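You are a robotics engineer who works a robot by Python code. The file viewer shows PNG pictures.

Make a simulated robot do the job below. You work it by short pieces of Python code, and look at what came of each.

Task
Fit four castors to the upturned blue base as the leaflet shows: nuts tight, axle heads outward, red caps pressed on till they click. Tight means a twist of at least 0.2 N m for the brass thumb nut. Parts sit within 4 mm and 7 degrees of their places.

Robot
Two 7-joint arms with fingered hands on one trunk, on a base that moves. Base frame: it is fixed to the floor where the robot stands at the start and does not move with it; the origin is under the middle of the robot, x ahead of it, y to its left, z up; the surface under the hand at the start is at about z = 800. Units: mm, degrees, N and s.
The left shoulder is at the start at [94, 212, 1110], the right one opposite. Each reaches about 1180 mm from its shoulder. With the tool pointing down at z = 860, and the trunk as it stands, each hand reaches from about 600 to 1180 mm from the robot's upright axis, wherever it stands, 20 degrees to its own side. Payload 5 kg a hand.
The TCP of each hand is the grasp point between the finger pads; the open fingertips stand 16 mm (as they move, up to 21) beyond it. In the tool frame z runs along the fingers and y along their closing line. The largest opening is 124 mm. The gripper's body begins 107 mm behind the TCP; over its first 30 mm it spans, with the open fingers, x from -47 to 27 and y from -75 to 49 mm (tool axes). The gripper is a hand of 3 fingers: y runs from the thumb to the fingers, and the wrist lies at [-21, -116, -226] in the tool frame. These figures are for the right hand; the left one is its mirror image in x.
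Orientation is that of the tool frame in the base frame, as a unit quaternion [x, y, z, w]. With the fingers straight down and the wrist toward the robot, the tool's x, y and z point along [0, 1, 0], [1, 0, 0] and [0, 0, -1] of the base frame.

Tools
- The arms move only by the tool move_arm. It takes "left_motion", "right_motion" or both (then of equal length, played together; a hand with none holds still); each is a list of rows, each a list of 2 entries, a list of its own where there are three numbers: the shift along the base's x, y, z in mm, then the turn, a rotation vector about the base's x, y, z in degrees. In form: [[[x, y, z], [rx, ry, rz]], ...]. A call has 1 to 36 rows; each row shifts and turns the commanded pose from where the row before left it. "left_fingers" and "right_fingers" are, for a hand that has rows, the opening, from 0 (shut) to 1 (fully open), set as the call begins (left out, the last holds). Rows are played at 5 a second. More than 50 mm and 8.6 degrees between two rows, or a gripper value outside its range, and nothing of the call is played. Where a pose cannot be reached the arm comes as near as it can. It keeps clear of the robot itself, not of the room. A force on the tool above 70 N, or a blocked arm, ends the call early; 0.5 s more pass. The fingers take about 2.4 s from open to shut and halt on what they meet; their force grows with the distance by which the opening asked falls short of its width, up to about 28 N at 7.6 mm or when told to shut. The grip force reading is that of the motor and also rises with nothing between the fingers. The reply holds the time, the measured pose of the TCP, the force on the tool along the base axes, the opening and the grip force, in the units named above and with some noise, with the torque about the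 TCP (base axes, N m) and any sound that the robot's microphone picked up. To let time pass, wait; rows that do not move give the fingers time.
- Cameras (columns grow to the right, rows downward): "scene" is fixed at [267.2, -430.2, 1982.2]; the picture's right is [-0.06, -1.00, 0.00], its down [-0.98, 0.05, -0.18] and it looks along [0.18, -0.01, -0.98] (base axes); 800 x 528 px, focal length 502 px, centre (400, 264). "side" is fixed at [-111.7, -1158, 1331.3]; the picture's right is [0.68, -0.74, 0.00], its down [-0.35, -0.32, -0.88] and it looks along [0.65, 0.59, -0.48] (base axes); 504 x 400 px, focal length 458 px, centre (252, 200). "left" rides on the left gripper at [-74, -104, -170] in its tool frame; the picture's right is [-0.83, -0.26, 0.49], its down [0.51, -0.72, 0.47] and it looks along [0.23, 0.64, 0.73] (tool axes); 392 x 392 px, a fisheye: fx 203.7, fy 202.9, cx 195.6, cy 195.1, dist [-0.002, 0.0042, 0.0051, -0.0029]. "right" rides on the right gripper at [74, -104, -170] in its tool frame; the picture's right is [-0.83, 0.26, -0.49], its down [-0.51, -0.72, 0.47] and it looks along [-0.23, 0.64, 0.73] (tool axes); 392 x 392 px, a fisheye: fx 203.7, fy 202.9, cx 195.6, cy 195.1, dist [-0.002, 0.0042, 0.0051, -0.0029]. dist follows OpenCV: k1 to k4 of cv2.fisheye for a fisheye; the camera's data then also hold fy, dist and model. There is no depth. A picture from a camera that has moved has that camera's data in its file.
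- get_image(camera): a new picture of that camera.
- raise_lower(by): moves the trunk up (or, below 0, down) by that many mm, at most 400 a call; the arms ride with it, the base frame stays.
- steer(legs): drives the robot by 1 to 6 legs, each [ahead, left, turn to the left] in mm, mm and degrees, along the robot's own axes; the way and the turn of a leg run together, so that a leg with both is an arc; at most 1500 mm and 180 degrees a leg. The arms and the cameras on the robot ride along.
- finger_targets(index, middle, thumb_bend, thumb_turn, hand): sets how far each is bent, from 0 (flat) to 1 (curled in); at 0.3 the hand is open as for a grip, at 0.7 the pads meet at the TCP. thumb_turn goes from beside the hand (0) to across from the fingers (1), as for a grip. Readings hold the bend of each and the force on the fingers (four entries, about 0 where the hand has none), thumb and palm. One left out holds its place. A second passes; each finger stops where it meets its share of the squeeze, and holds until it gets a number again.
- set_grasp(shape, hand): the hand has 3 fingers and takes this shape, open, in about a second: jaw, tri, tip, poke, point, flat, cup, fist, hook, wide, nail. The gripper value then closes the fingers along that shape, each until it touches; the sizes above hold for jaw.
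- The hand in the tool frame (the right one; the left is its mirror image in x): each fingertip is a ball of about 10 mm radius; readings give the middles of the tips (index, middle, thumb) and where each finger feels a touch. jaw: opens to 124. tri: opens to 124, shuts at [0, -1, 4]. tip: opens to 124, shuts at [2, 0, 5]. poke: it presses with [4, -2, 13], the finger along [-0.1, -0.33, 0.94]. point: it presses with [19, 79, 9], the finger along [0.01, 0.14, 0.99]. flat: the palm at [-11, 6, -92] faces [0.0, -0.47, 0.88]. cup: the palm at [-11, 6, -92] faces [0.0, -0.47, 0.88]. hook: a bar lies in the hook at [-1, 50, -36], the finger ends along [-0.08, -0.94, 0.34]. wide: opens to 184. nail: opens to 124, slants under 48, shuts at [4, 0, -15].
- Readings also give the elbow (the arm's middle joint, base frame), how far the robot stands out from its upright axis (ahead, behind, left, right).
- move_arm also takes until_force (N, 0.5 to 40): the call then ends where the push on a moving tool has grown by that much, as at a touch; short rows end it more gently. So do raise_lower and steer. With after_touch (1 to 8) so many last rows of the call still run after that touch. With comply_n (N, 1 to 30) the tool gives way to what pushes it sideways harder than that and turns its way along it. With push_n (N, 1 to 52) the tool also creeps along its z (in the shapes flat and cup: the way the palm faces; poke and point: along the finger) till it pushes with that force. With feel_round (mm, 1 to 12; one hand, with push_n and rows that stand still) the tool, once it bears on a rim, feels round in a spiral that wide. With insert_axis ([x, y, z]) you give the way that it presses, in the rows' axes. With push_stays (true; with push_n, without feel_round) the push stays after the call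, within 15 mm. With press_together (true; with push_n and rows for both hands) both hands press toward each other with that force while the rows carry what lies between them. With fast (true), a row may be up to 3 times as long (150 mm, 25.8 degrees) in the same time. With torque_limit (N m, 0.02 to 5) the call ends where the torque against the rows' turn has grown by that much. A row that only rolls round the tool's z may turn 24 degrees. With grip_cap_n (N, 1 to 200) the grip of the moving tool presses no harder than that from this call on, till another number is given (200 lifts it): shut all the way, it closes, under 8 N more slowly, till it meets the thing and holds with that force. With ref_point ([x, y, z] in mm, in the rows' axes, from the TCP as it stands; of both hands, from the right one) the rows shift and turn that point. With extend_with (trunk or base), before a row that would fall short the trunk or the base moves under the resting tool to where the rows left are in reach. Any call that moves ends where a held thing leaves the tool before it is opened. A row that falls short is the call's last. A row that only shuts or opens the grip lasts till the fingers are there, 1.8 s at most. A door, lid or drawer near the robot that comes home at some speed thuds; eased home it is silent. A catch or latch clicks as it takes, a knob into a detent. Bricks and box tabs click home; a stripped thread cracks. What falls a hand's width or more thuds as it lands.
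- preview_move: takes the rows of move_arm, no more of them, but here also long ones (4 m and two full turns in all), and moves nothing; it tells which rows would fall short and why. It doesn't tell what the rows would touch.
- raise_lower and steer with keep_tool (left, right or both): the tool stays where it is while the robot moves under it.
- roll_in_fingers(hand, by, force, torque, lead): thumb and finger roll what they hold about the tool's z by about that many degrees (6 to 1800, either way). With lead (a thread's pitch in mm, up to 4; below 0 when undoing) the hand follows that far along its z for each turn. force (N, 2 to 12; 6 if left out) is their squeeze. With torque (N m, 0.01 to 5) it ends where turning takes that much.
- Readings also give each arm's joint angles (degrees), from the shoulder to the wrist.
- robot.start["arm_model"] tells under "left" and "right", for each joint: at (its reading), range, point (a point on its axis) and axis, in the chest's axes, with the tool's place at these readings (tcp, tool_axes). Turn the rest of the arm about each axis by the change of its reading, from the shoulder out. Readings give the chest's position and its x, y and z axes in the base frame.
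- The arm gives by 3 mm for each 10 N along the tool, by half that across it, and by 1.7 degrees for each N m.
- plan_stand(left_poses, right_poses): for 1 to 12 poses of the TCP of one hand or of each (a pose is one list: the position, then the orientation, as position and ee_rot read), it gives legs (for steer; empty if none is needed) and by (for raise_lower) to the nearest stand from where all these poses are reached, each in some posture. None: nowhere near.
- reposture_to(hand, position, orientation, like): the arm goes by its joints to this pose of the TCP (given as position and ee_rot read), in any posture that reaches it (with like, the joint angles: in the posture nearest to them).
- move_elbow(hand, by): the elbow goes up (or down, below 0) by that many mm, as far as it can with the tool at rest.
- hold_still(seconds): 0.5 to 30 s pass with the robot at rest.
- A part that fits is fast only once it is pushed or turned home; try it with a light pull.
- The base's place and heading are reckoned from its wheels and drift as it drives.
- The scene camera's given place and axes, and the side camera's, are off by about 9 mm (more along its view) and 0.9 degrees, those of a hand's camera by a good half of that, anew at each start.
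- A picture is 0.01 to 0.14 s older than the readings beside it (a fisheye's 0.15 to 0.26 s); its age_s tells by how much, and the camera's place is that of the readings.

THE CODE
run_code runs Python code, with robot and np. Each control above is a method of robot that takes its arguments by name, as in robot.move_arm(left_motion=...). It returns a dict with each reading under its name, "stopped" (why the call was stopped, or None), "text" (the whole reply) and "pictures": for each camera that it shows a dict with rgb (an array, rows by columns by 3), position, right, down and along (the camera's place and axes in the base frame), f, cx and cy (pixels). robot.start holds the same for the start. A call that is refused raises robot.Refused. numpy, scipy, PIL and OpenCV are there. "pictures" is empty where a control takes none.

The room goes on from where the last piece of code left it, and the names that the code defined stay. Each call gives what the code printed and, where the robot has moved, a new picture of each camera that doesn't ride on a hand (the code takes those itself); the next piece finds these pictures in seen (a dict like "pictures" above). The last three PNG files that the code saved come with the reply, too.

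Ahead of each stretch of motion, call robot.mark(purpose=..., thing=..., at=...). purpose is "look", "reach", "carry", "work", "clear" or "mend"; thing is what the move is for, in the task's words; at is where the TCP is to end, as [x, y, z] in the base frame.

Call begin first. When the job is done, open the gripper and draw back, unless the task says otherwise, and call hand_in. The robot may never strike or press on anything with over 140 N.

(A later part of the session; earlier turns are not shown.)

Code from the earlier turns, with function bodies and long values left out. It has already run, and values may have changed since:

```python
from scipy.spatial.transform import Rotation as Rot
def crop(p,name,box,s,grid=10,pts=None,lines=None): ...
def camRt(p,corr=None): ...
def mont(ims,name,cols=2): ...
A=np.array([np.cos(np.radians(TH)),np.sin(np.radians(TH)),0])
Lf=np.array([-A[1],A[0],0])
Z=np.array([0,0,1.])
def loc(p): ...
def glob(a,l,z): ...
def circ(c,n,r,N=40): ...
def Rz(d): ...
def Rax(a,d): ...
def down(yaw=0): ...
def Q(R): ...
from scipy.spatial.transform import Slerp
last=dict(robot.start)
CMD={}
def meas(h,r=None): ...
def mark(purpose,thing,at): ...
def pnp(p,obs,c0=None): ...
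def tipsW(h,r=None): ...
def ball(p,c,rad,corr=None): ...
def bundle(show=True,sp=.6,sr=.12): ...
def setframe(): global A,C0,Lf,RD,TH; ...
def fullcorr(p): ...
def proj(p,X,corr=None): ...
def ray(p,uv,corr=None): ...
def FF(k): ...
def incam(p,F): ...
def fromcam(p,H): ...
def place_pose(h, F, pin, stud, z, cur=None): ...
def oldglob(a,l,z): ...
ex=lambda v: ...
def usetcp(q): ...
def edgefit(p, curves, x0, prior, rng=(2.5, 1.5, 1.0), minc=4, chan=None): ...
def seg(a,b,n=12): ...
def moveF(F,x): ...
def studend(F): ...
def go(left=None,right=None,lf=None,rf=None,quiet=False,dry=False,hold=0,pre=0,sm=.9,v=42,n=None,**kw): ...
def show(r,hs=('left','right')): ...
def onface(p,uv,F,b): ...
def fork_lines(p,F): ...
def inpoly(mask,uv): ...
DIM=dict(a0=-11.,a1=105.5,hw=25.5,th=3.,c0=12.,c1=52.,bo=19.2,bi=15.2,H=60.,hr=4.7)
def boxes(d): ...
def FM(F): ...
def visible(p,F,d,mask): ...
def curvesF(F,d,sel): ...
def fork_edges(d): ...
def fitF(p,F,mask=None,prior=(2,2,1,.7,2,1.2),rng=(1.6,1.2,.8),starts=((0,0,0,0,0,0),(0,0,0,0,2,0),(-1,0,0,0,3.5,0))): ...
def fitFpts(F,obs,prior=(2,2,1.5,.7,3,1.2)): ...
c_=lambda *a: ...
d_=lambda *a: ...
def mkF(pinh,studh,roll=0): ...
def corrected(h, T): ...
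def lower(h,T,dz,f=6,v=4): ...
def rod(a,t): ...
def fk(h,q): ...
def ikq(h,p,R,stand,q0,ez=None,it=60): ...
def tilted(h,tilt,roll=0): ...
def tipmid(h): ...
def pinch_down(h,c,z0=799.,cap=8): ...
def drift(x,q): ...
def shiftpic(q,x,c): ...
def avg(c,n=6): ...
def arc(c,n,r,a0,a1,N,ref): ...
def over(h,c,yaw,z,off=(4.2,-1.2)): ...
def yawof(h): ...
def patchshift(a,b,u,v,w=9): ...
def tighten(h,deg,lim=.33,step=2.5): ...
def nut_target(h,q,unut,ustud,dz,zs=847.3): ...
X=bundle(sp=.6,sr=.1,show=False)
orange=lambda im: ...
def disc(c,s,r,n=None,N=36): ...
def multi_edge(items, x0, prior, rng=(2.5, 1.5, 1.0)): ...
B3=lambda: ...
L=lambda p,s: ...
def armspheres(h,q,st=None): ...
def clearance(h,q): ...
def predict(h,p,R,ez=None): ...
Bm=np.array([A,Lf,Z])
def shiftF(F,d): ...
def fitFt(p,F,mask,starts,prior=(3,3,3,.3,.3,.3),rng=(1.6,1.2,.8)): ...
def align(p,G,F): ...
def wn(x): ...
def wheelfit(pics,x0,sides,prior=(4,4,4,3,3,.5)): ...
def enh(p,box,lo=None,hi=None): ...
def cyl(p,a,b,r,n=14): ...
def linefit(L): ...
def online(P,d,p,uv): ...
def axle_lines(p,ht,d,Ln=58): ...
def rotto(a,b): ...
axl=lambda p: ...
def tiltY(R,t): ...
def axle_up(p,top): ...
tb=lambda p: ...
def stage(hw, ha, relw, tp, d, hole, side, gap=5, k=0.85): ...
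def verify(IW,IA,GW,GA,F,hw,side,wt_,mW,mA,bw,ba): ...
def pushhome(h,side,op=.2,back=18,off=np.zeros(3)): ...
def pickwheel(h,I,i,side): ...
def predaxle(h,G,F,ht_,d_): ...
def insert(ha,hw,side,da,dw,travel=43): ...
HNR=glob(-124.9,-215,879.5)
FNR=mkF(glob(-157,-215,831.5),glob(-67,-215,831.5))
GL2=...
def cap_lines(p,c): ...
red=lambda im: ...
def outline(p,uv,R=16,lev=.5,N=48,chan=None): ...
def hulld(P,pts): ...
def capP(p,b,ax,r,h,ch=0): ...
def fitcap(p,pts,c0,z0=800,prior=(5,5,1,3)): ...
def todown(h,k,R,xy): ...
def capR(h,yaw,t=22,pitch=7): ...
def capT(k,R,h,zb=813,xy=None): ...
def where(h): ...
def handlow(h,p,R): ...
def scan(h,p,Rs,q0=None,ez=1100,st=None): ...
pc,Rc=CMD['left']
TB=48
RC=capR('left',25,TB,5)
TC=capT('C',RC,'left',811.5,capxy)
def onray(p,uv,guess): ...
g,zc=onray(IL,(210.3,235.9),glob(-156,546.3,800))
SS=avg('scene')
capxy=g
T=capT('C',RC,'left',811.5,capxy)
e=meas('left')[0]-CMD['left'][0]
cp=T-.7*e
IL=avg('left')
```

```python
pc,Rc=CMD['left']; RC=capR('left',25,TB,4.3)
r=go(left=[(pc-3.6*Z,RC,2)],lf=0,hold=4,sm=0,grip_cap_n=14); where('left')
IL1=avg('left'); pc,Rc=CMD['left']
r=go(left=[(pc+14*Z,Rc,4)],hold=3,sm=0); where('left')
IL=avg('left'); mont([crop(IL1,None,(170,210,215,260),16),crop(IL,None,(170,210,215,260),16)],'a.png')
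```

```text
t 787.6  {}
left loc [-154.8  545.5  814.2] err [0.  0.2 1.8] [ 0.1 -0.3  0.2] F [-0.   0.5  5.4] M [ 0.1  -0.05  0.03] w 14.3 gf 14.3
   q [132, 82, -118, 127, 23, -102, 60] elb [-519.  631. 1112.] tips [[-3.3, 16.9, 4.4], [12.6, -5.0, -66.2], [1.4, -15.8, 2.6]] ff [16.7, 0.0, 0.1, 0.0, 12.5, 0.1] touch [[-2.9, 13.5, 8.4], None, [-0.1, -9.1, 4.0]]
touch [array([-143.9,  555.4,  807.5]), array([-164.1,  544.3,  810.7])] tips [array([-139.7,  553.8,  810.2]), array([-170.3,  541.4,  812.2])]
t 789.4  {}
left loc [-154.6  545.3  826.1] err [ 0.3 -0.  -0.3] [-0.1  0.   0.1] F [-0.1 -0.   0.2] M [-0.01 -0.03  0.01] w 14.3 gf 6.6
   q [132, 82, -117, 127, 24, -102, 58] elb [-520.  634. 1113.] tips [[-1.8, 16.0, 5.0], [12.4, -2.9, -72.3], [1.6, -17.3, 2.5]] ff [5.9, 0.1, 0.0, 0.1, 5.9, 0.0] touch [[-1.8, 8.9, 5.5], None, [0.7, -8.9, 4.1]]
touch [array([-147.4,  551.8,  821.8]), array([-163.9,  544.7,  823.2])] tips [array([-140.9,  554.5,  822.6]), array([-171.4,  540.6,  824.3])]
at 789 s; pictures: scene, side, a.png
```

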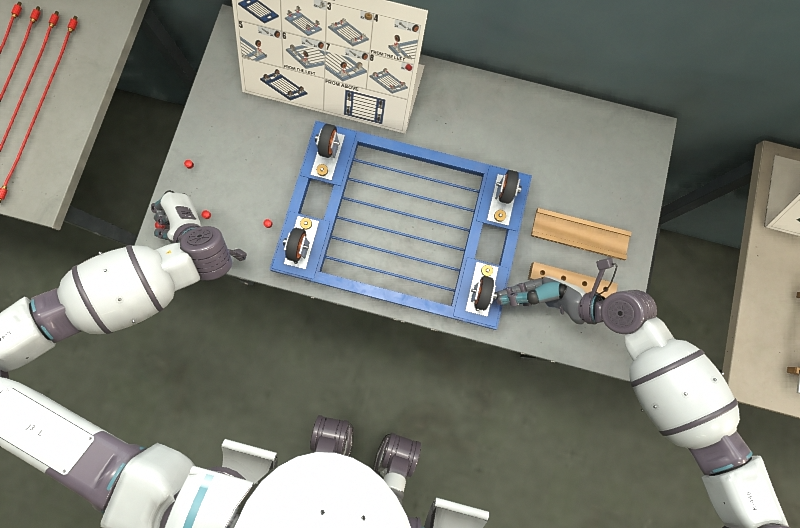

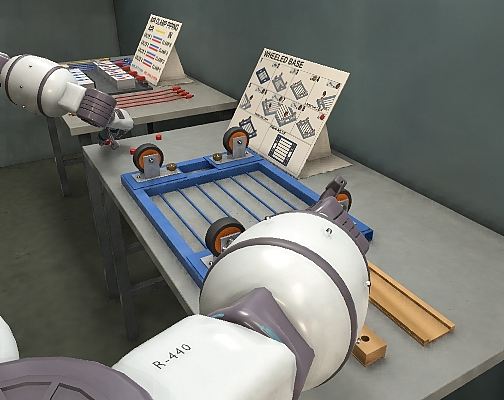

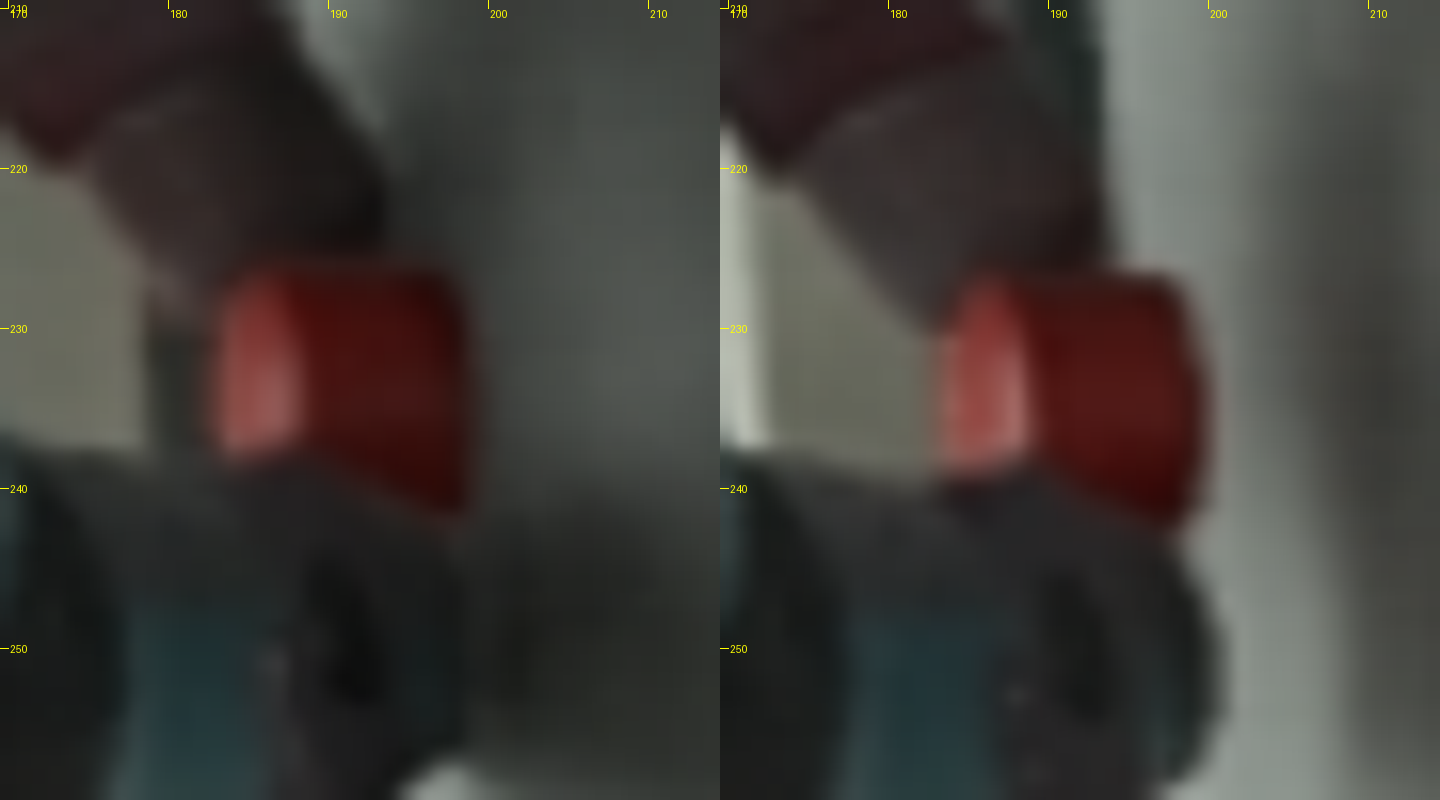

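```python
def pressR(h,roll,t=TB,pitch=4.3): return Rax(Lf,roll)@Rax(A,-90 if h=='left' else 90)@capR(h,0,t,pitch)
dC=RC.T@(-Z); rim_t=np.array([-.55,0,4.8]); print(dC, Bm@pressR('left',30)@dC)
p,R=meas('left'); cb=p+R@(rim_t+11.8*dC)
crop(IL,'a.png',(170,210,215,260),18,lines=[proj(IL,circ(cb-z*R@dC,R@dC,9)) for z in(0,11.8)])
for nm,h,pp in(('NR','left',(-125,-178)),('FR','left',(125,-178))):
    print(nm); scan(h,glob(*pp,879.5),[(ro,pressR(h,ro)) for ro in(-15,0,15,30,45,60)],ez=1110)
```

```text
[-0.74 -0.07  0.67] [-0. -1.  0.]
NR
   -15 [125, 33, -111, 138, 6, -70, 143] elb [-201.0, 398.0, 1110.0] clr (81, 'NL', 6) (87, 'mid')
   0 [125, 35, -103, 135, 27, -63, 137] elb [-210.0, 414.0, 1110.0] clr (90, 'NL', 6) (87, 'mid')
   15 [124, 36, -98, 130, 49, -58, 130] elb [-214.0, 420.0, 1110.0] clr (95, 'NL', 6) (86, 'mid')
   30 [124, 36, -95, 124, 70, -56, 121] elb [-212.0, 418.0, 1110.0] clr (99, 'NL', 6) (83, 'mid')
   45 [124, 35, -94, 117, 90, -57, 112] elb [-207.0, 410.0, 1110.0] clr (100, 'NL', 6) (79, 'mid')
   60 [124, 33, -96, 109, 109, -60, 104] elb [-200.0, 396.0, 1110.0] clr (94, 'NL', 6) (73, 'b3')
FR
   -15 [125, 31, -105, 104, 16, -40, 131] elb [-191.0, 379.0, 1110.0] clr (54, 'NL', 6) (87, 'mid')
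   0 [125, 30, -100, 100, 46, -39, 112] elb [-188.0, 375.0, 1110.0] clr (77, 'NL', 6) (87, 'mid')
   15 [124, 28, -96, 93, 72, -44, 96] elb [-181.0, 360.0, 1110.0] clr (98, 'NL', 5) (86, 'mid')
   30 [124, 25, -94, 83, 93, -52, 85] elb [-171.0, 335.0, 1110.0] clr (113, 'NL', 5) (83, 'mid')
   45 [124, 21, -94, 72, 109, -63, 78] elb [-160.0, 302.0, 1109.0] clr (124, 'FL', 6) (79, 'mid')
   60 [124, 15, -95, 59, 122, -74, 73] elb [-149.0, 258.0, 1105.0] clr (116, 'FL', 6) (73, 'b3')
at 789 s; pictures: a.png
```

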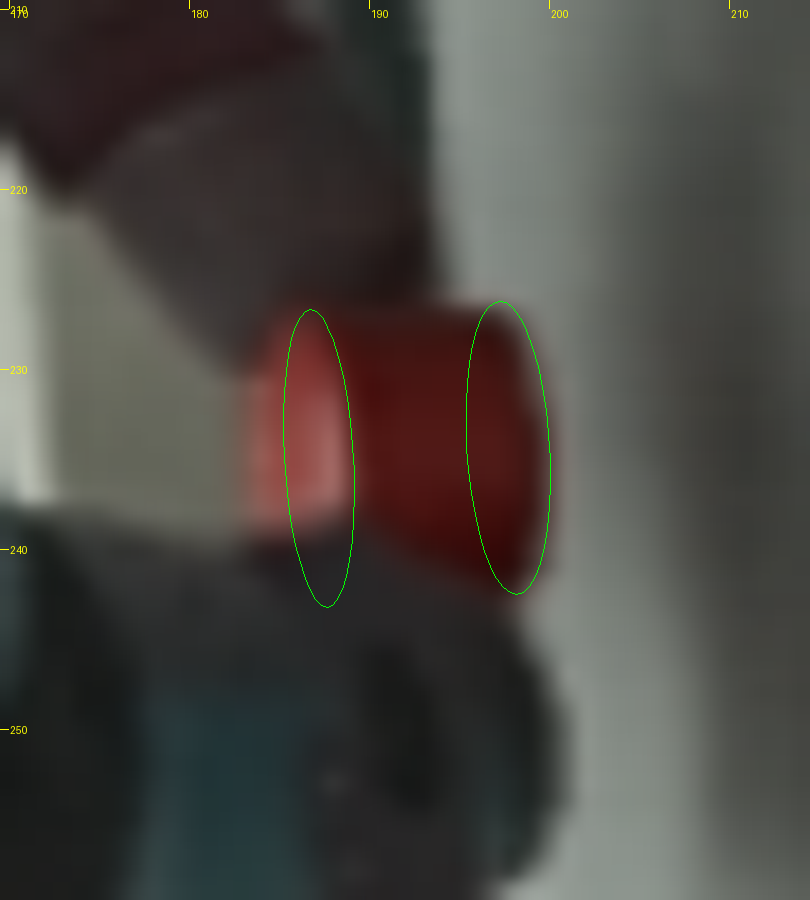

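```python
RP=Rz(1.3)@pressR('left',35); face_t=rim_t+11.8*dC
TP=HNR+Bm.T@np.array([-1.5,19.1+9+7,0])-RP@face_t; print(loc(TP))
mark('carry','red cap to the near-right axle',TP)
pc,Rc=CMD['left']; S_=Slerp([0,1],Rot.from_matrix([Rc,RP])); f=lambda t:S_(t).as_matrix()
L_=[(pc+40*Z,Rc,20),(glob(-135,490,965),f(.2),35),(glob(-105,130,975),f(.7)),(glob(-122,-120,915),RP),(TP+10*Lf+3*Z,RP,20),(TP,RP,8)]
if go(left=L_,dry=True):
    r=go(left=L_,hold=2)
    IL=avg('left'); IR=avg('right')
    def capw(h,p,dC_=None,rim_=None):
        P,R=meas(h); d=R@(dC if dC_ is None else dC_); c=P+R@(rim_t if rim_ is None else rim_); return [proj(p,circ(c+z*d,d,9)) for z in(0,11.8)]
    crop(IL,'a.png',(150,150,300,310),6.5,lines=fork_lines(IL,GL2)+capw('left',IL)); crop(IR,'b.png',(90,170,230,300),7,lines=capw('left',IR))
```

```text
[-125.14 -164.46  882.28]
26 rows; ['every row is in reach']
t 795.5  {}
left loc [-125.7 -163.   882.3] err [-0.6  1.4  0. ] [-0.3  0.1 -0. ] F [ 0.2 -0.   0.1] M [ 0.03 -0.    0.  ] w 16.6 gf 6.2
   q [124, 38, -92, 123, 77, -58, 118] elb [-217.  434. 1100.] tips [[-3.4, 16.2, 5.2], [12.4, -2.9, -72.3], [-1.1, -17.2, 2.7]] ff [5.7, 0.1, 0.0, 0.0, 5.8, 0.1] touch [[-1.9, 9.1, 4.7], None, [-0.2, -8.6, 2.5]]
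at 796 s; pictures: scene, side, a.png, b.png
```

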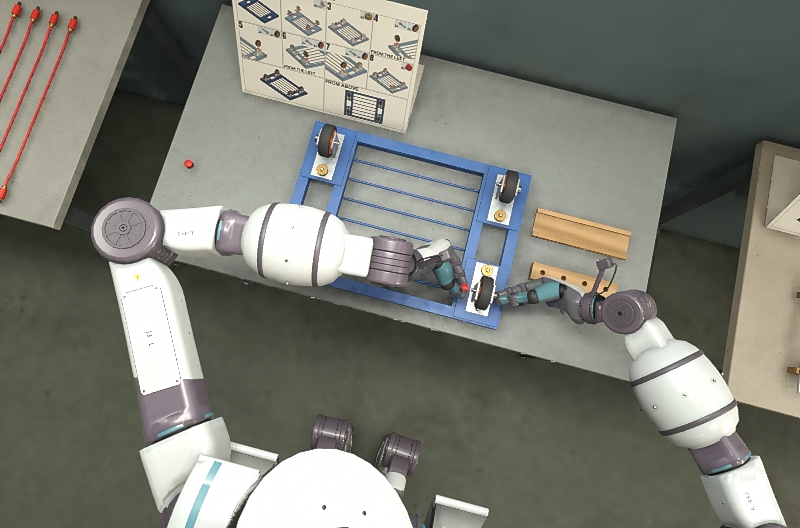

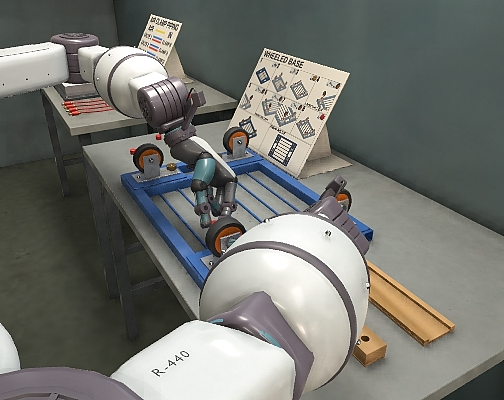

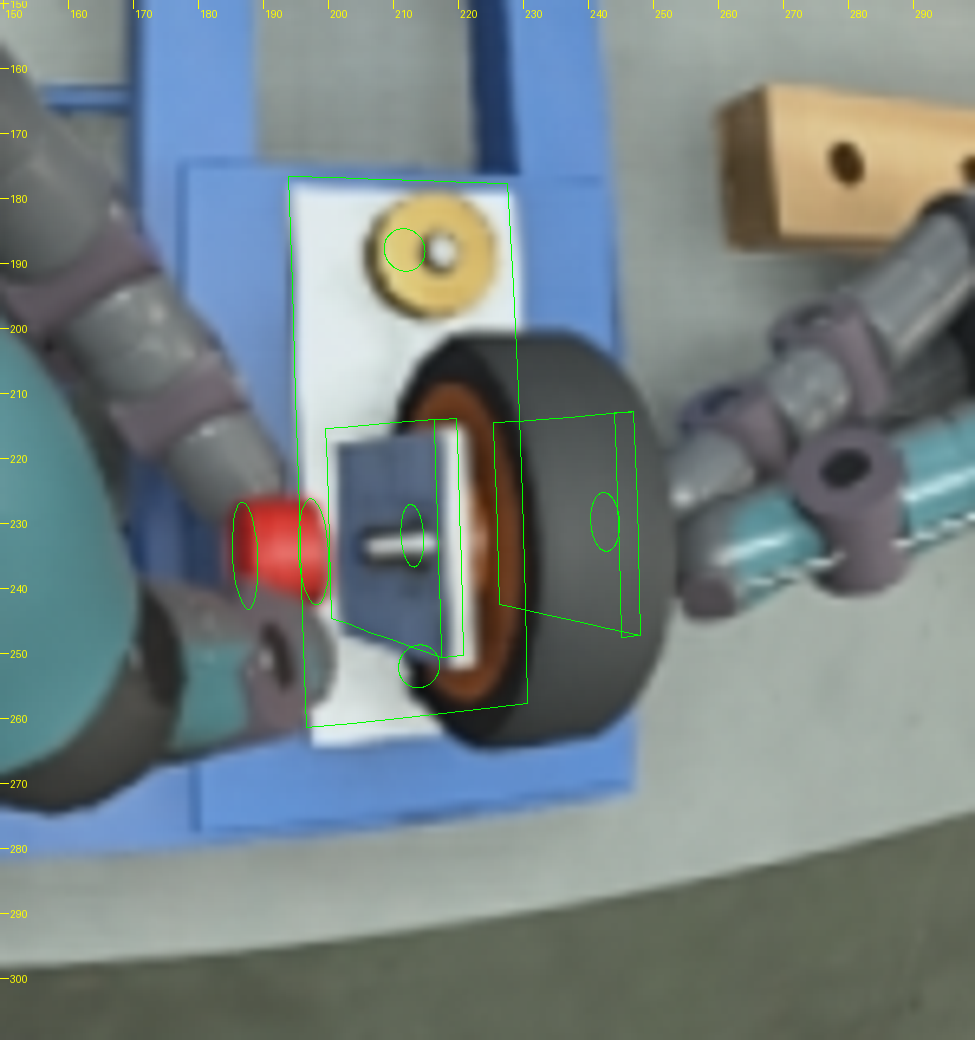

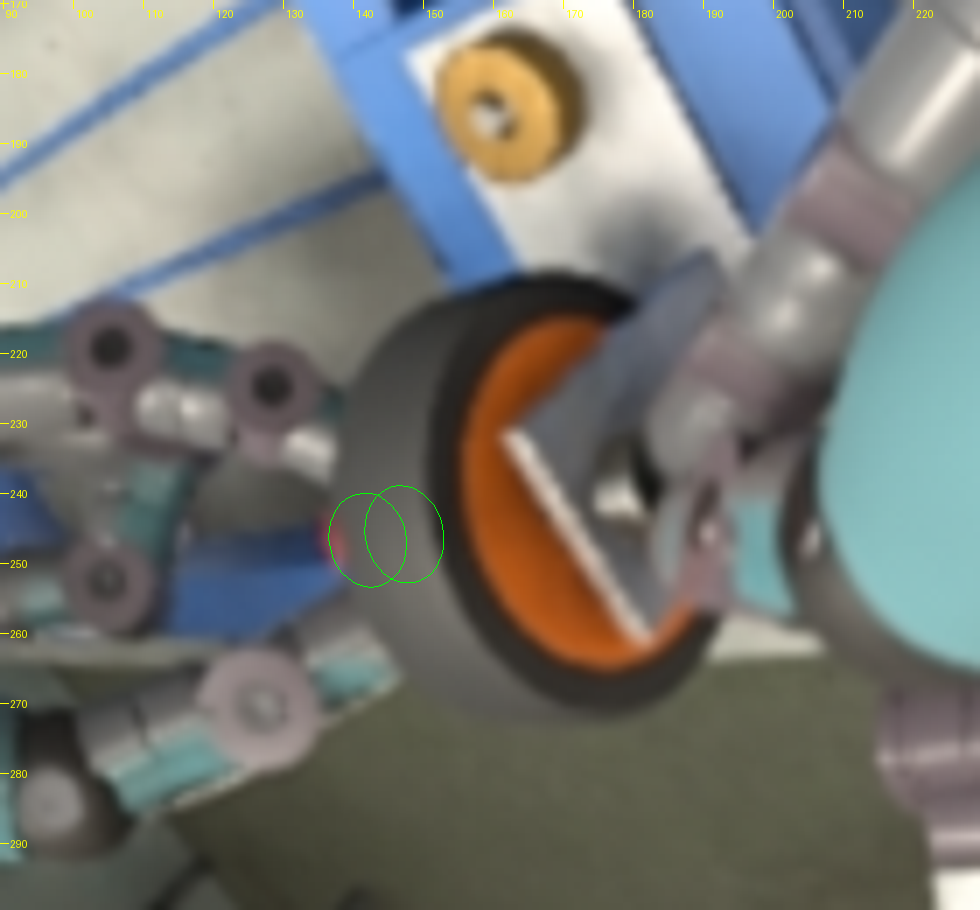

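```python
mC=[(150,200),(196,222),(201,226),(201,258),(190,265),(150,270)]
def visible2(p,F,mask):
    sel=visible(p,F,DIM,mask); o,M=FM(F); t=camRt(p,fullcorr(p))[1]; c=F(32,0,48); n=M[:,1]; out=[]
    for E,runs in zip(fork_edges(DIM),sel):
        W=E@M.T+o; ok=np.zeros(len(E),bool)
        for r_ in runs: ok[r_]=True
        s=np.linspace(0,.5,120)[:,None,None]; Q_=W[None]+s*(t-W)[None]-c; ax=Q_@n; rad=np.linalg.norm(Q_-ax[...,None]*n,axis=-1)
        ok&=~((np.abs(ax)<13)&(rad<39)).any(0)
        idx=np.where(ok)[0]; out.append([r_ for r_ in np.split(idx,np.where(np.diff(idx)>1)[0]+1) if len(r_)>=3])
    return out
def fitFw(p,F,mask,starts,prior=(3,3,3,.25,.25,.4)):
    best=None
    for s0 in starts:
        F0=shiftF(F,s0); sel=visible2(p,F0,mask)
        x,st,tg=edgefit(p,lambda x:curvesF(moveF(F0,x),DIM,sel),np.zeros(6),prior,(1.8,1.2,.8)); G=moveF(F0,x)
        sc=st[0]/st[1]-st[2]; print('  ',s0,x.round(2),st,'hole',loc(G(32,0,48)).round(1))
        if best is None or sc>best[0]: best=(sc,G,sel)
    _,G,sel=best; return G,[proj(p,c) for c in curvesF(G,DIM,sel)]
F0=moveF(FNR,np.array([0,0,0,0,0,1.3]))
GC,ll=fitFw(IL,F0,mC,[(-2,-2,0),(-2,-3,1),(-1,-2,-1)])
def caprel(h,G,side):
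    P,R=meas(h); o,M=FM(G); n=M[:,1]*np.sign(M[:,1]@Lf)*(-side); hole=G(32,0,48)+19.1*n; f=P+R@face_t
    v=f-hole; lat=v-n*(v@n); print('face: gap to cheek',round(v@n,1),'lateral',(Bm@lat).round(2),'tilt',np.degrees(Bm@(R@dC+n)).round(1)); return hole,n,lat,v@n
hole,n,lat,gap=caprel('left',GC,-1)
SS=avg('scene'); c=proj(SS,hole[None])[0].astype(int)
axl=lambda p:[proj(p,np.linspace(hole,hole+35*n,5)),proj(p,circ(hole+9*n,n,3)),proj(p,circ(hole,n,5))]
crop(IL,'a.png',(175,170,255,275),10,lines=ll+axl(IL)+capw('left',IL)); crop(SS,'b.png',(c[0]-25,c[1]-22,c[0]+25,c[1]+22),20,lines=axl(SS)+capw('left',SS))
```

```text
(-2, -2, 0) [ 0.34  0.16  1.03 -0.28  0.07 -0.4 ] (187, 200, 0.2) hole [-126.6 -216.8  880.5]
   (-2, -3, 1) [ 0.36  1.19  0.07 -0.24  0.06 -0.46] (192, 205, 0.2) hole [-126.7 -216.8  880.6]
   (-1, -2, -1) [-0.66  0.17  2.01 -0.27  0.06 -0.4 ] (187, 200, 0.2) hole [-126.7 -216.8  880.5]
face: gap to cheek 19.2 lateral [ 0.25  0.   -0.8 ] tilt [0.4 0.  0.1]
at 799 s; pictures: a.png, b.png
```

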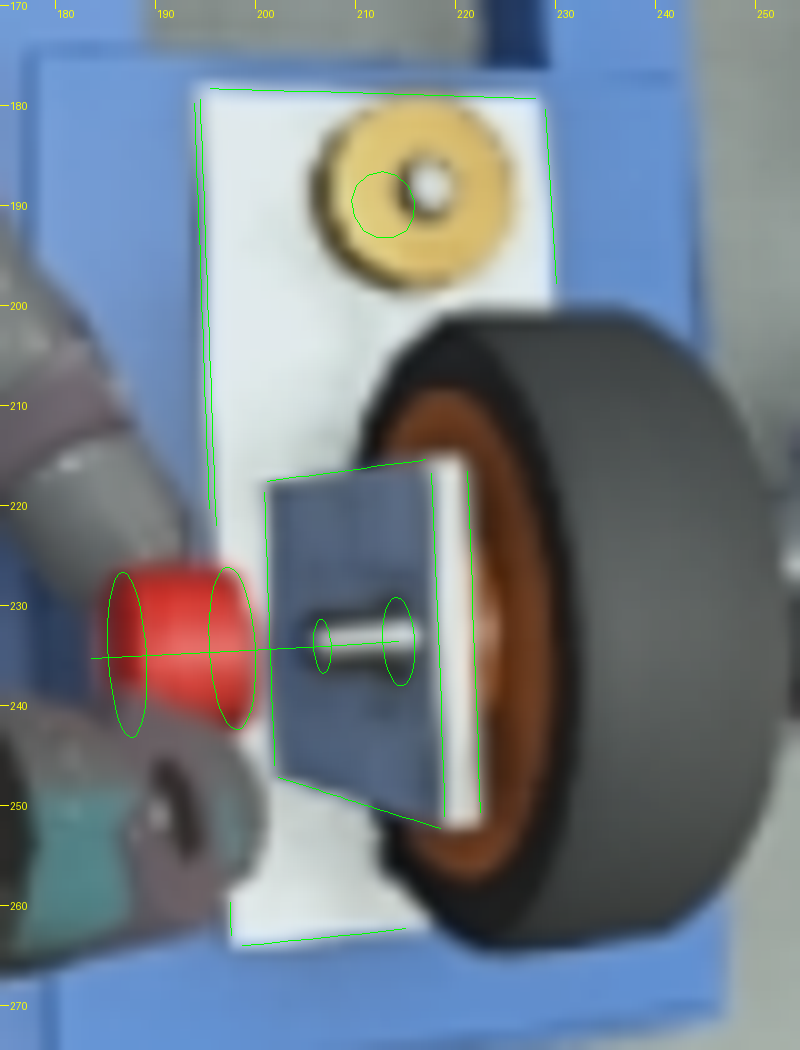

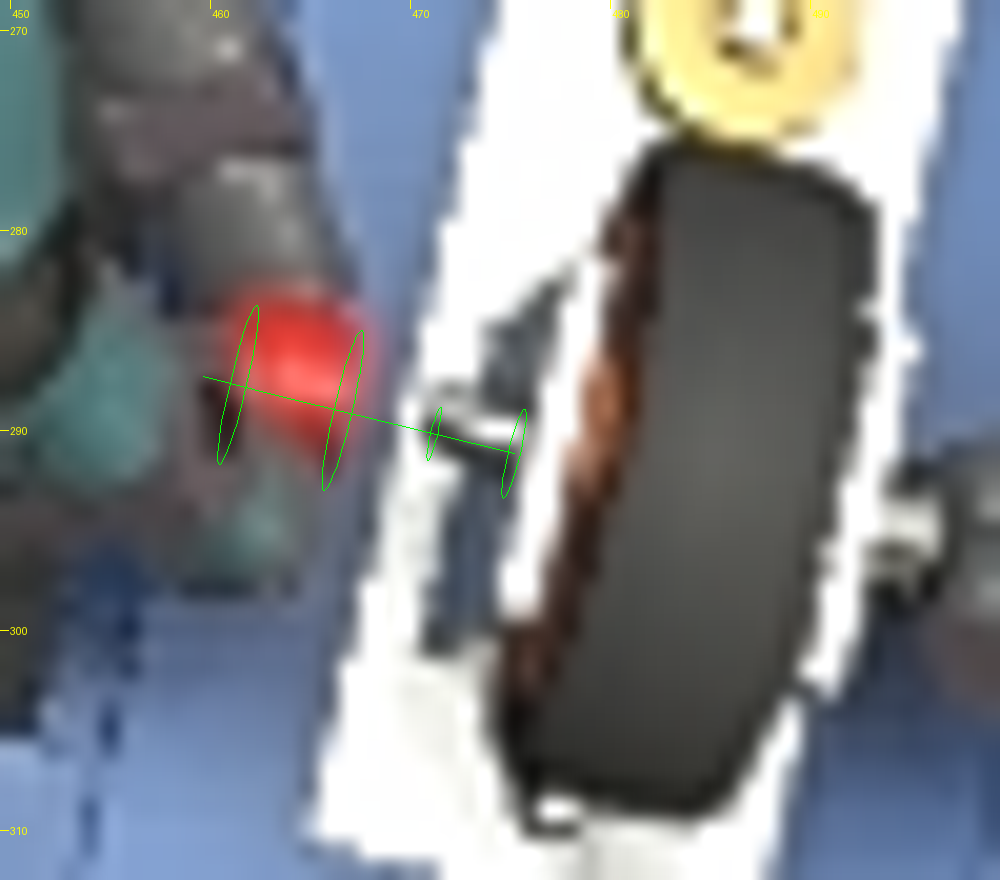

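```python
mark('work','press red cap on near-right axle',meas('left')[0]-19*n)
pc,Rc=CMD['left']; p0=meas('left')[0]; corr=-lat*.7
r=go(left=[(pc+corr-5*n,Rc,2.5),(pc+corr-21*n,Rc,2)],sm=0,until_force=3,quiet=True); show(r); caprel('left',GC,-1); where('left')
IL=avg('left'); crop(IL,'a.png',(165,200,245,275),12,lines=axl(IL)+capw('left',IL))
```

```text
t 801.4 STOP stopped in row 8 (left hand): the force on the tool changed by as much as was asked; the commanded pose now lies on the row's line, as far along as th {}
left loc [-126.3 -175.1  882.6] err [0. 0. 0.] [0. 0. 0.] F [-0.7  1.4 -0.5] M [0.01 0.01 0.  ] w 15.1 gf 9.5
   q [124, 36, -93, 122, 76, -58, 119] elb [-211.  423. 1103.] tips [[-3.4, 16.2, 5.2], [12.4, -2.9, -72.3], [2.8, -18.4, 2.2]] ff [8.1, 0.0, 0.1, 0.0, 8.3, 0.0] touch [[-2.1, 8.3, 4.8], None, [0.7, -8.8, 2.9]]
right loc [-122.7 -257.   879.9] err [ 1.2 -0.1  0.6] [-0.1  0.1 -0.1] F [ 0.8 -1.1  0. ] M [-0.01 -0.01  0.04] w 0.2 gf 15.6
   q [129, 76, -108, 114, 131, -56, 78] elb [-471. -716. 1112.] tips [[5.0, 3.1, 4.5], [-13.1, -4.0, -66.3], [-3.1, -9.3, 3.2]]
face: gap to cheek 7.1 lateral [-0.53 -0.01 -0.56] tilt [0.4 0.  0.1]
touch [array([-120.4, -179.1,  875.9]), array([-134.9, -177.3,  885.5])] tips [array([-113.5, -179.6,  871.8]), array([-143.3, -176.2,  890.3])]
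at 802 s; pictures: scene, side, a.png
```

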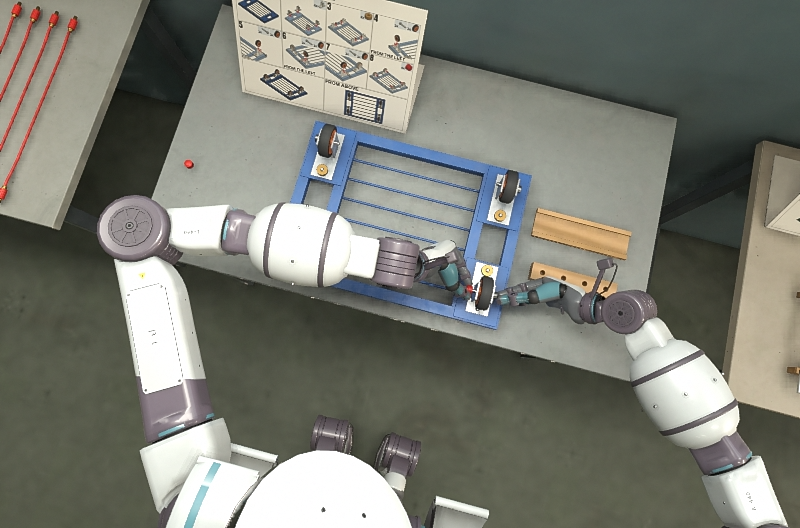

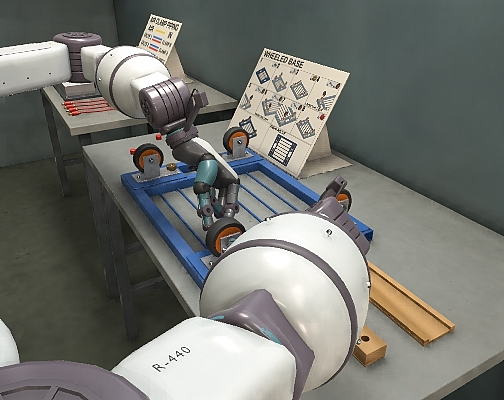

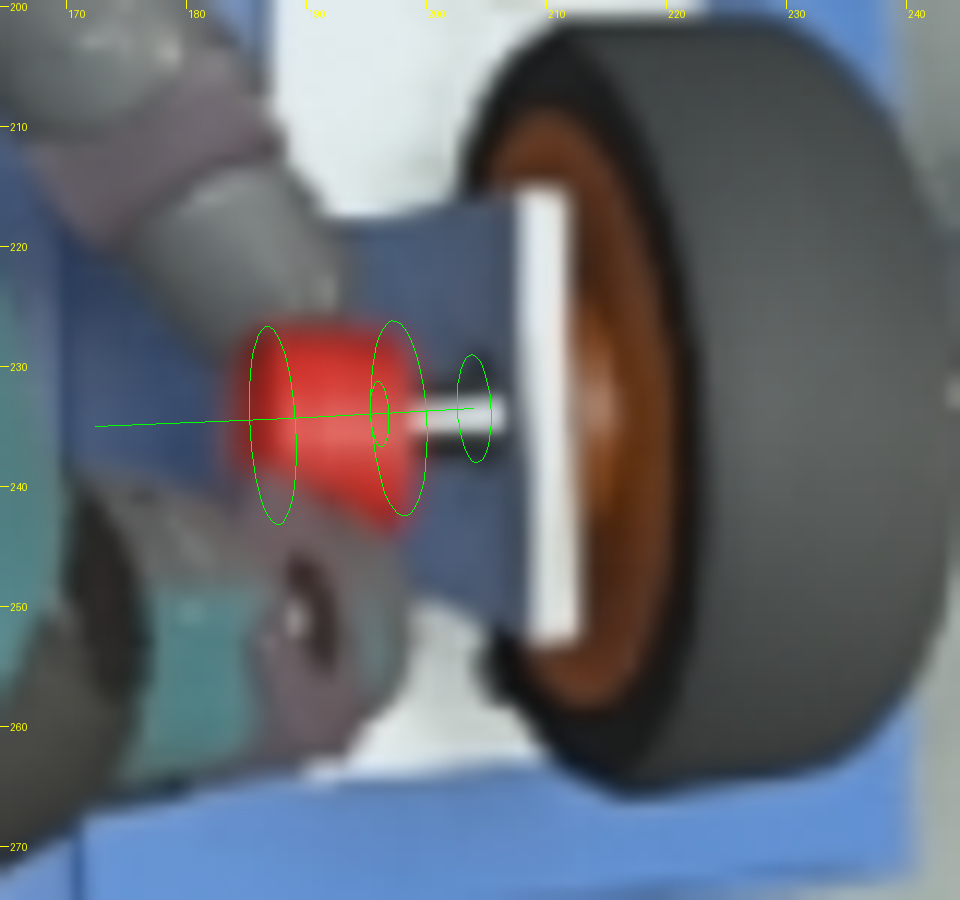

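```python
SD=avg('side',12); IR=avg('right'); c=proj(SD,hole[None])[0].astype(int)
def wlines(p,G): 
    c_=G(32,0,48); return [proj(p,circ(c_-11*Lf,Lf,28)),proj(p,circ(c_-12*Lf,Lf,37.5)),proj(p,circ(c_+12*Lf,Lf,37.5))]
tbl=lambda p,h:[proj(p,circ(t,camRt(p,fullcorr(p))[1]-t,9)) for t in tipsW(h)[::2]]
mont([crop(SD,None,(c[0]-32,c[1]-32,c[0]+28,c[1]+28),13),crop(SD,None,(c[0]-32,c[1]-32,c[0]+28,c[1]+28),13,lines=capw('left',SD)+wlines(SD,GC)+tbl(SD,'left'))],'a.png')
crop(IR,'b.png',(110,200,190,290),10,lines=capw('left',IR)+tbl(IR,'left')+wlines(IR,GC))
GC2,ll=fitFw(IL,GC,mC,[(0,-1.5,0),(0,0,0)]); caprel('left',GC2,-1)
print(last['text'][:300])
```

```text
(0, -1.5, 0) [-0.52  0.23 -0.71 -0.23  0.12  0.02] (150, 169, 0.21) hole [-127.2 -218.   879.9]
   (0, 0, 0) [-0.57 -1.21 -0.53 -0.24  0.12  0.01] (148, 166, 0.21) hole [-127.2 -217.9  880.1]
face: gap to cheek 8.3 lateral [0.02 0.   0.09] tilt [ 0.4  0.  -0.2]
time: 801.4
left_position: [391.4, -599.1, 882.6]
left_ee_rot: [0.632, 0.646, -0.428, -0.017]
left_ft_force: [-0.2, 1.5, -0.5]
left_moment: [0.01, 0.01, 0.0]
left_gripper_width: 15.1
left_finger_force: 9.5
left_shape: tip
left_bend: [0.65, 1.0, 0.65, 1.0]
left_finger forces: [8.1, 0.0, 0.1, 0.0, 8.3
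at 806 s; pictures: a.png, b.png
```

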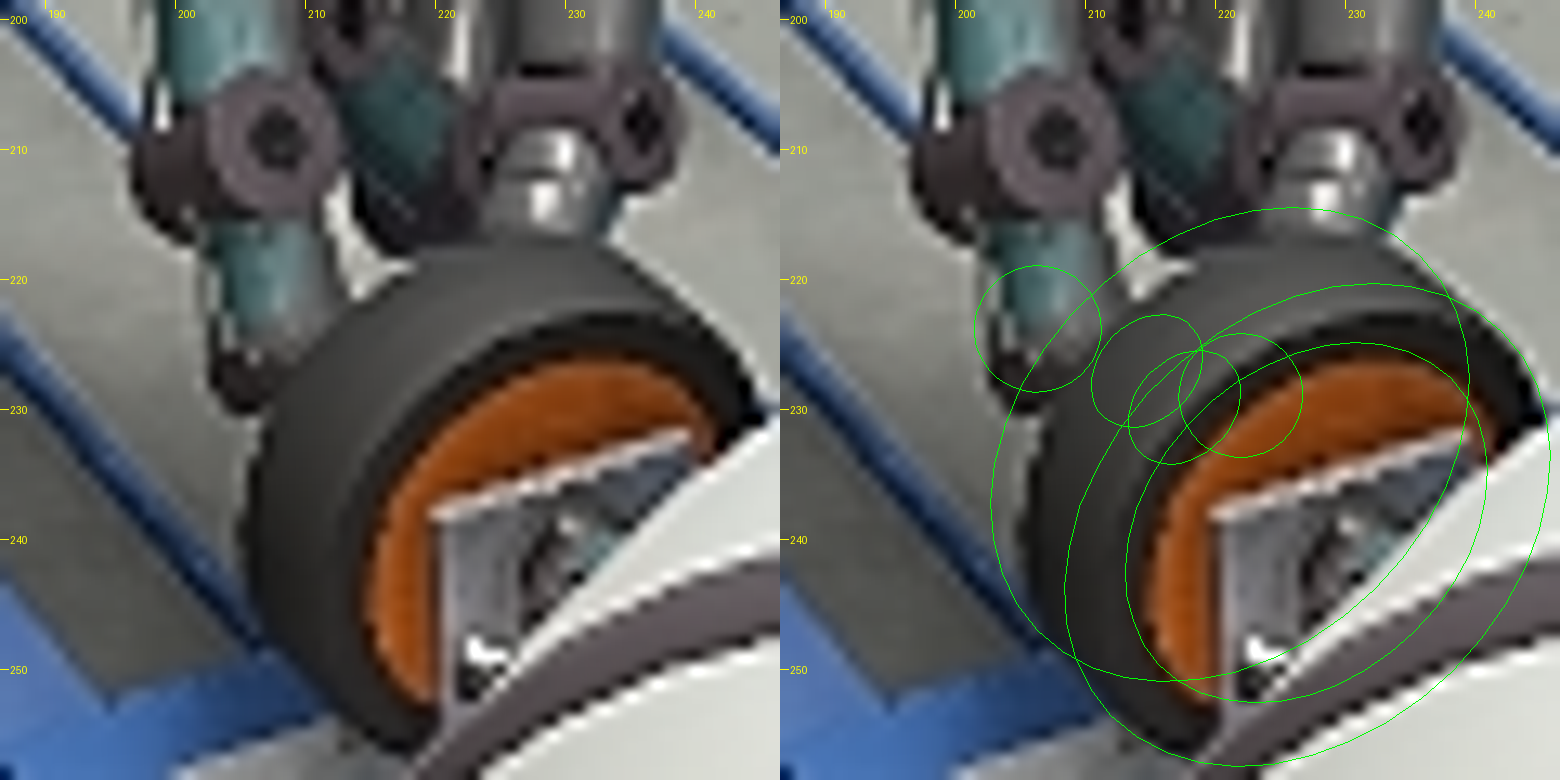

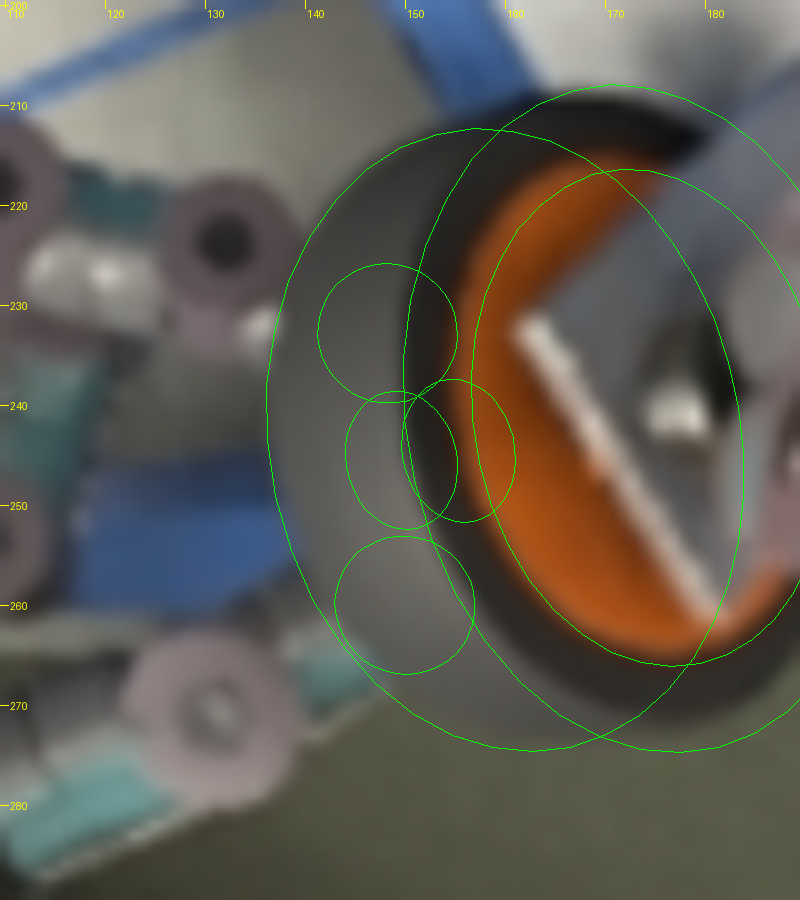

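```python
def both(dl,dr,v=1,hold=2,hc='left',hb='right',**kw):
    pc,Rc=CMD[hc]; pb,Rb=CMD[hb]
    r=go(**{hc:[(pc-dl*n,Rc,v)],hb:[(pb+dr*n,Rb,v)]},sm=0,hold=hold,**kw)
    snd=[l for l in r['text'].split('\n') if 'sound' in l.lower() or 'click' in l.lower() or 'micro' in l.lower()]; print('SOUND',snd); return r
IL1=IL
r=both(3.5,2.5,lf=0,grip_cap_n=14); caprel('left',GC2,-1)
IL=avg('left'); mont([crop(IL1,None,(175,212,220,257),17),crop(IL,None,(175,212,220,257),17)],'a.png')
```

```text
t 809.8  {}
left loc [-124.7 -178.6  882.4] err [ 1.5  0.  -0.2] [0. 0. 0.] F [ 0.3  0.2 -0.2] M [ 0.   -0.01  0.02] w 16.8 gf 6.4
   q [123, 36, -93, 122, 76, -58, 119] elb [-210.  418. 1102.] tips [[-2.4, 15.5, 5.4], [12.4, -2.9, -72.3], [2.8, -18.4, 2.2]] ff [5.9, 0.0, 0.0, 0.1, 5.4, 0.1] touch [[-1.2, 10.0, 4.3], None, [0.3, -8.6, 2.9]]
right loc [-123.  -257.8  877.6] err [ 1.  -3.5 -1.7] [-0.   0.1  0.1] F [ 0.2 -1.8 -0.4] M [-0.01 -0.    0.02] w 0.2 gf 13.5
   q [129, 76, -108, 114, 131, -56, 78] elb [-468. -715. 1112.] tips [[4.2, 4.0, 4.7], [-13.5, -5.3, -57.6], [-1.6, -12.2, 4.9]]
SOUND []
face: gap to cheek 4.8 lateral [ 1.52  0.02 -0.14] tilt [ 0.4  0.  -0.2]
at 810 s; pictures: scene, side, a.png
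```

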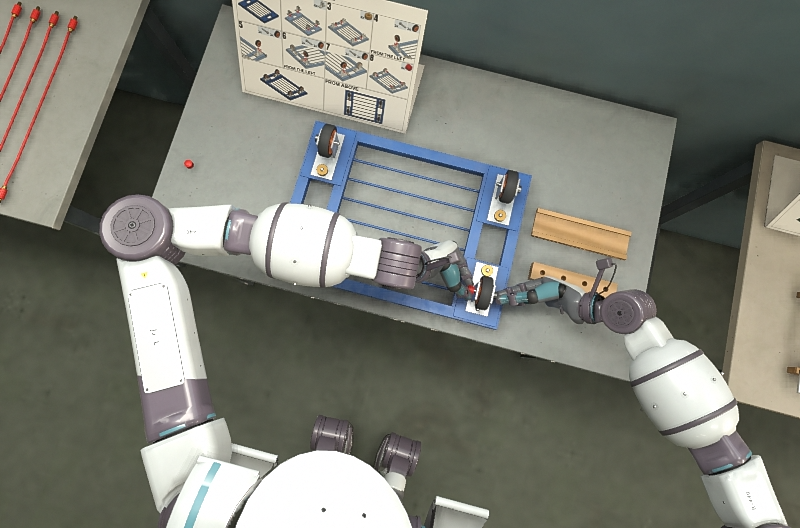

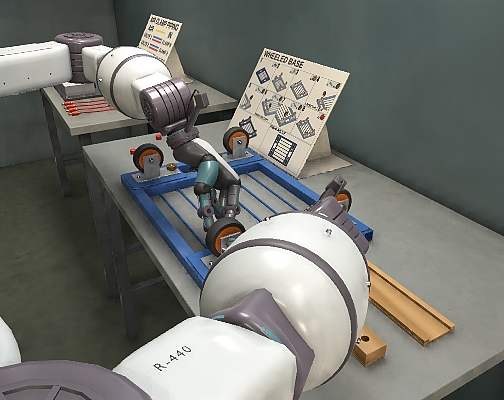

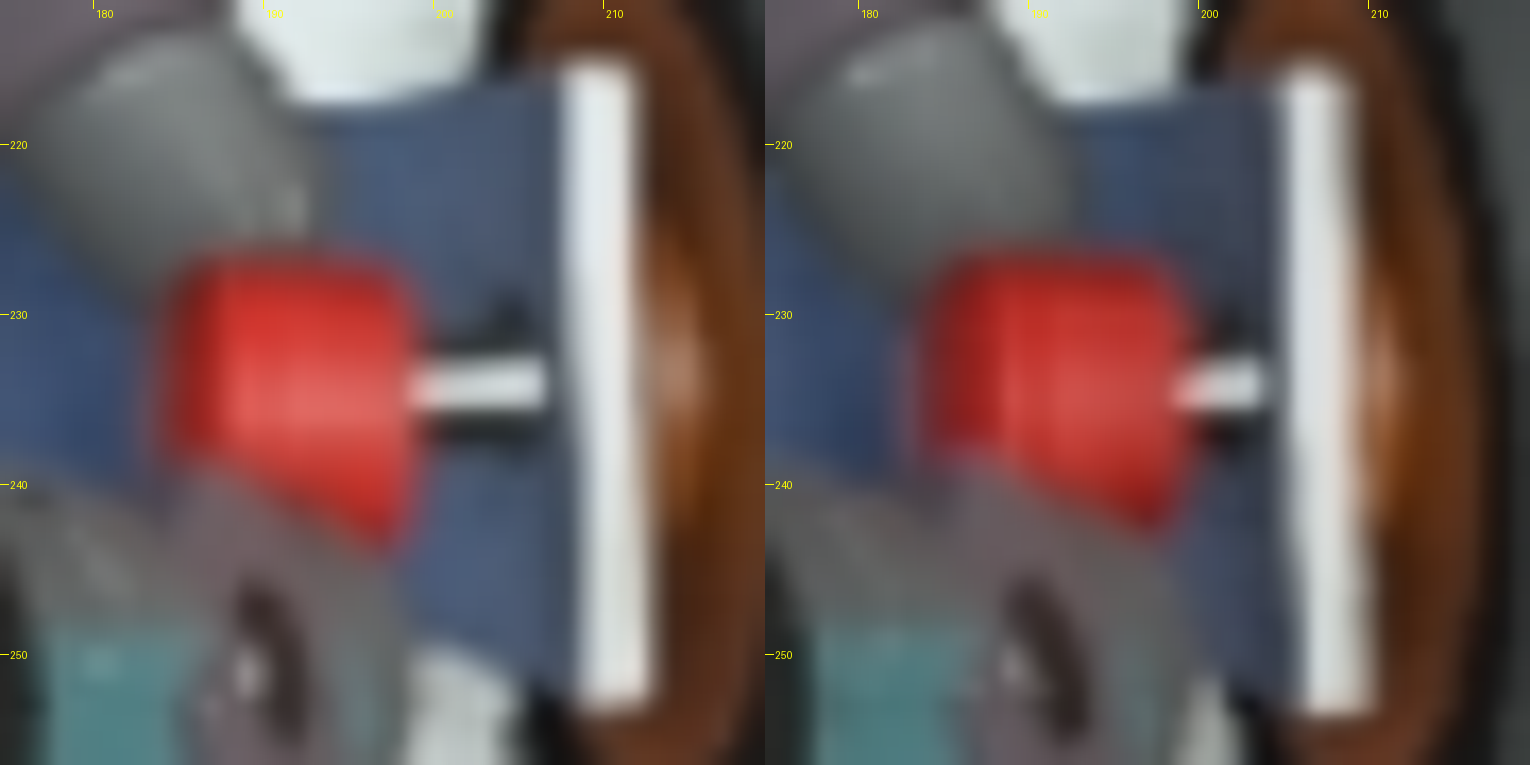

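```python
pc,Rc=CMD['left']; IL1=IL
r=go(left=[(pc-1.7*Z-1*n,Rc,1.5),(pc-1.7*Z-8*n,Rc,1.2)],sm=0,until_force=4,quiet=True); show(r); caprel('left',GC2,-1); where('left')
print([l for l in r['text'].split('\n') if not l.startswith(('left','right','chest','trunk','robot','stands'))])
IL=avg('left'); IR=avg('right'); mont([crop(IL,None,(175,212,220,257),17),crop(IR,None,(155,215,205,265),15)],'a.png')
```

```text
t 811.9 STOP stopped in row 8 (left hand): the force on the tool changed by as much as was asked; the commanded pose now lies on the row's line, as far along as th {}
left loc [-124.4 -182.9  883.1] err [0. 0. 0.] [0. 0. 0.] F [ 0.   3.9 -1.1] M [0.02 0.01 0.05] w 14.3 gf 10.8
   q [123, 35, -93, 122, 76, -58, 120] elb [-208.  412. 1101.] tips [[-3.9, 15.4, 4.3], [12.4, -2.9, -72.3], [3.4, -16.7, 2.8]] ff [10.6, 0.0, 0.1, 0.1, 9.1, 0.0] touch [[-2.9, 9.8, 6.2], None, [2.1, -8.9, 2.5]]
right loc [-122.9 -258.1  877.7] err [ 1.1 -3.7 -1.6] [-0.1  0.1 -0.1] F [-0.4 -1.4  1. ] M [ 0.02  0.03 -0.04] w 0.2 gf 14.3
   q [129, 76, -108, 114, 131, -56, 78] elb [-468. -715. 1112.] tips [[4.2, 4.0, 4.7], [-13.5, -5.3, -57.6], [-1.6, -12.2, 4.9]]
face: gap to cheek 0.5 lateral [1.8  0.03 0.5 ] tilt [ 0.4  0.  -0.3]
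touch [array([-117.4, -188.3,  875. ]), array([-133.5, -183.9,  885.5])] tips [array([-111.7, -187.2,  873.6]), array([-140.6, -183.8,  889.1])]
['time: 811.9', "stopped in row 8 (left hand): the force on the tool changed by as much as was asked; the commanded pose now lies on the row's line, as far along as the tool got"]
at 812 s; pictures: scene, side, a.png
```

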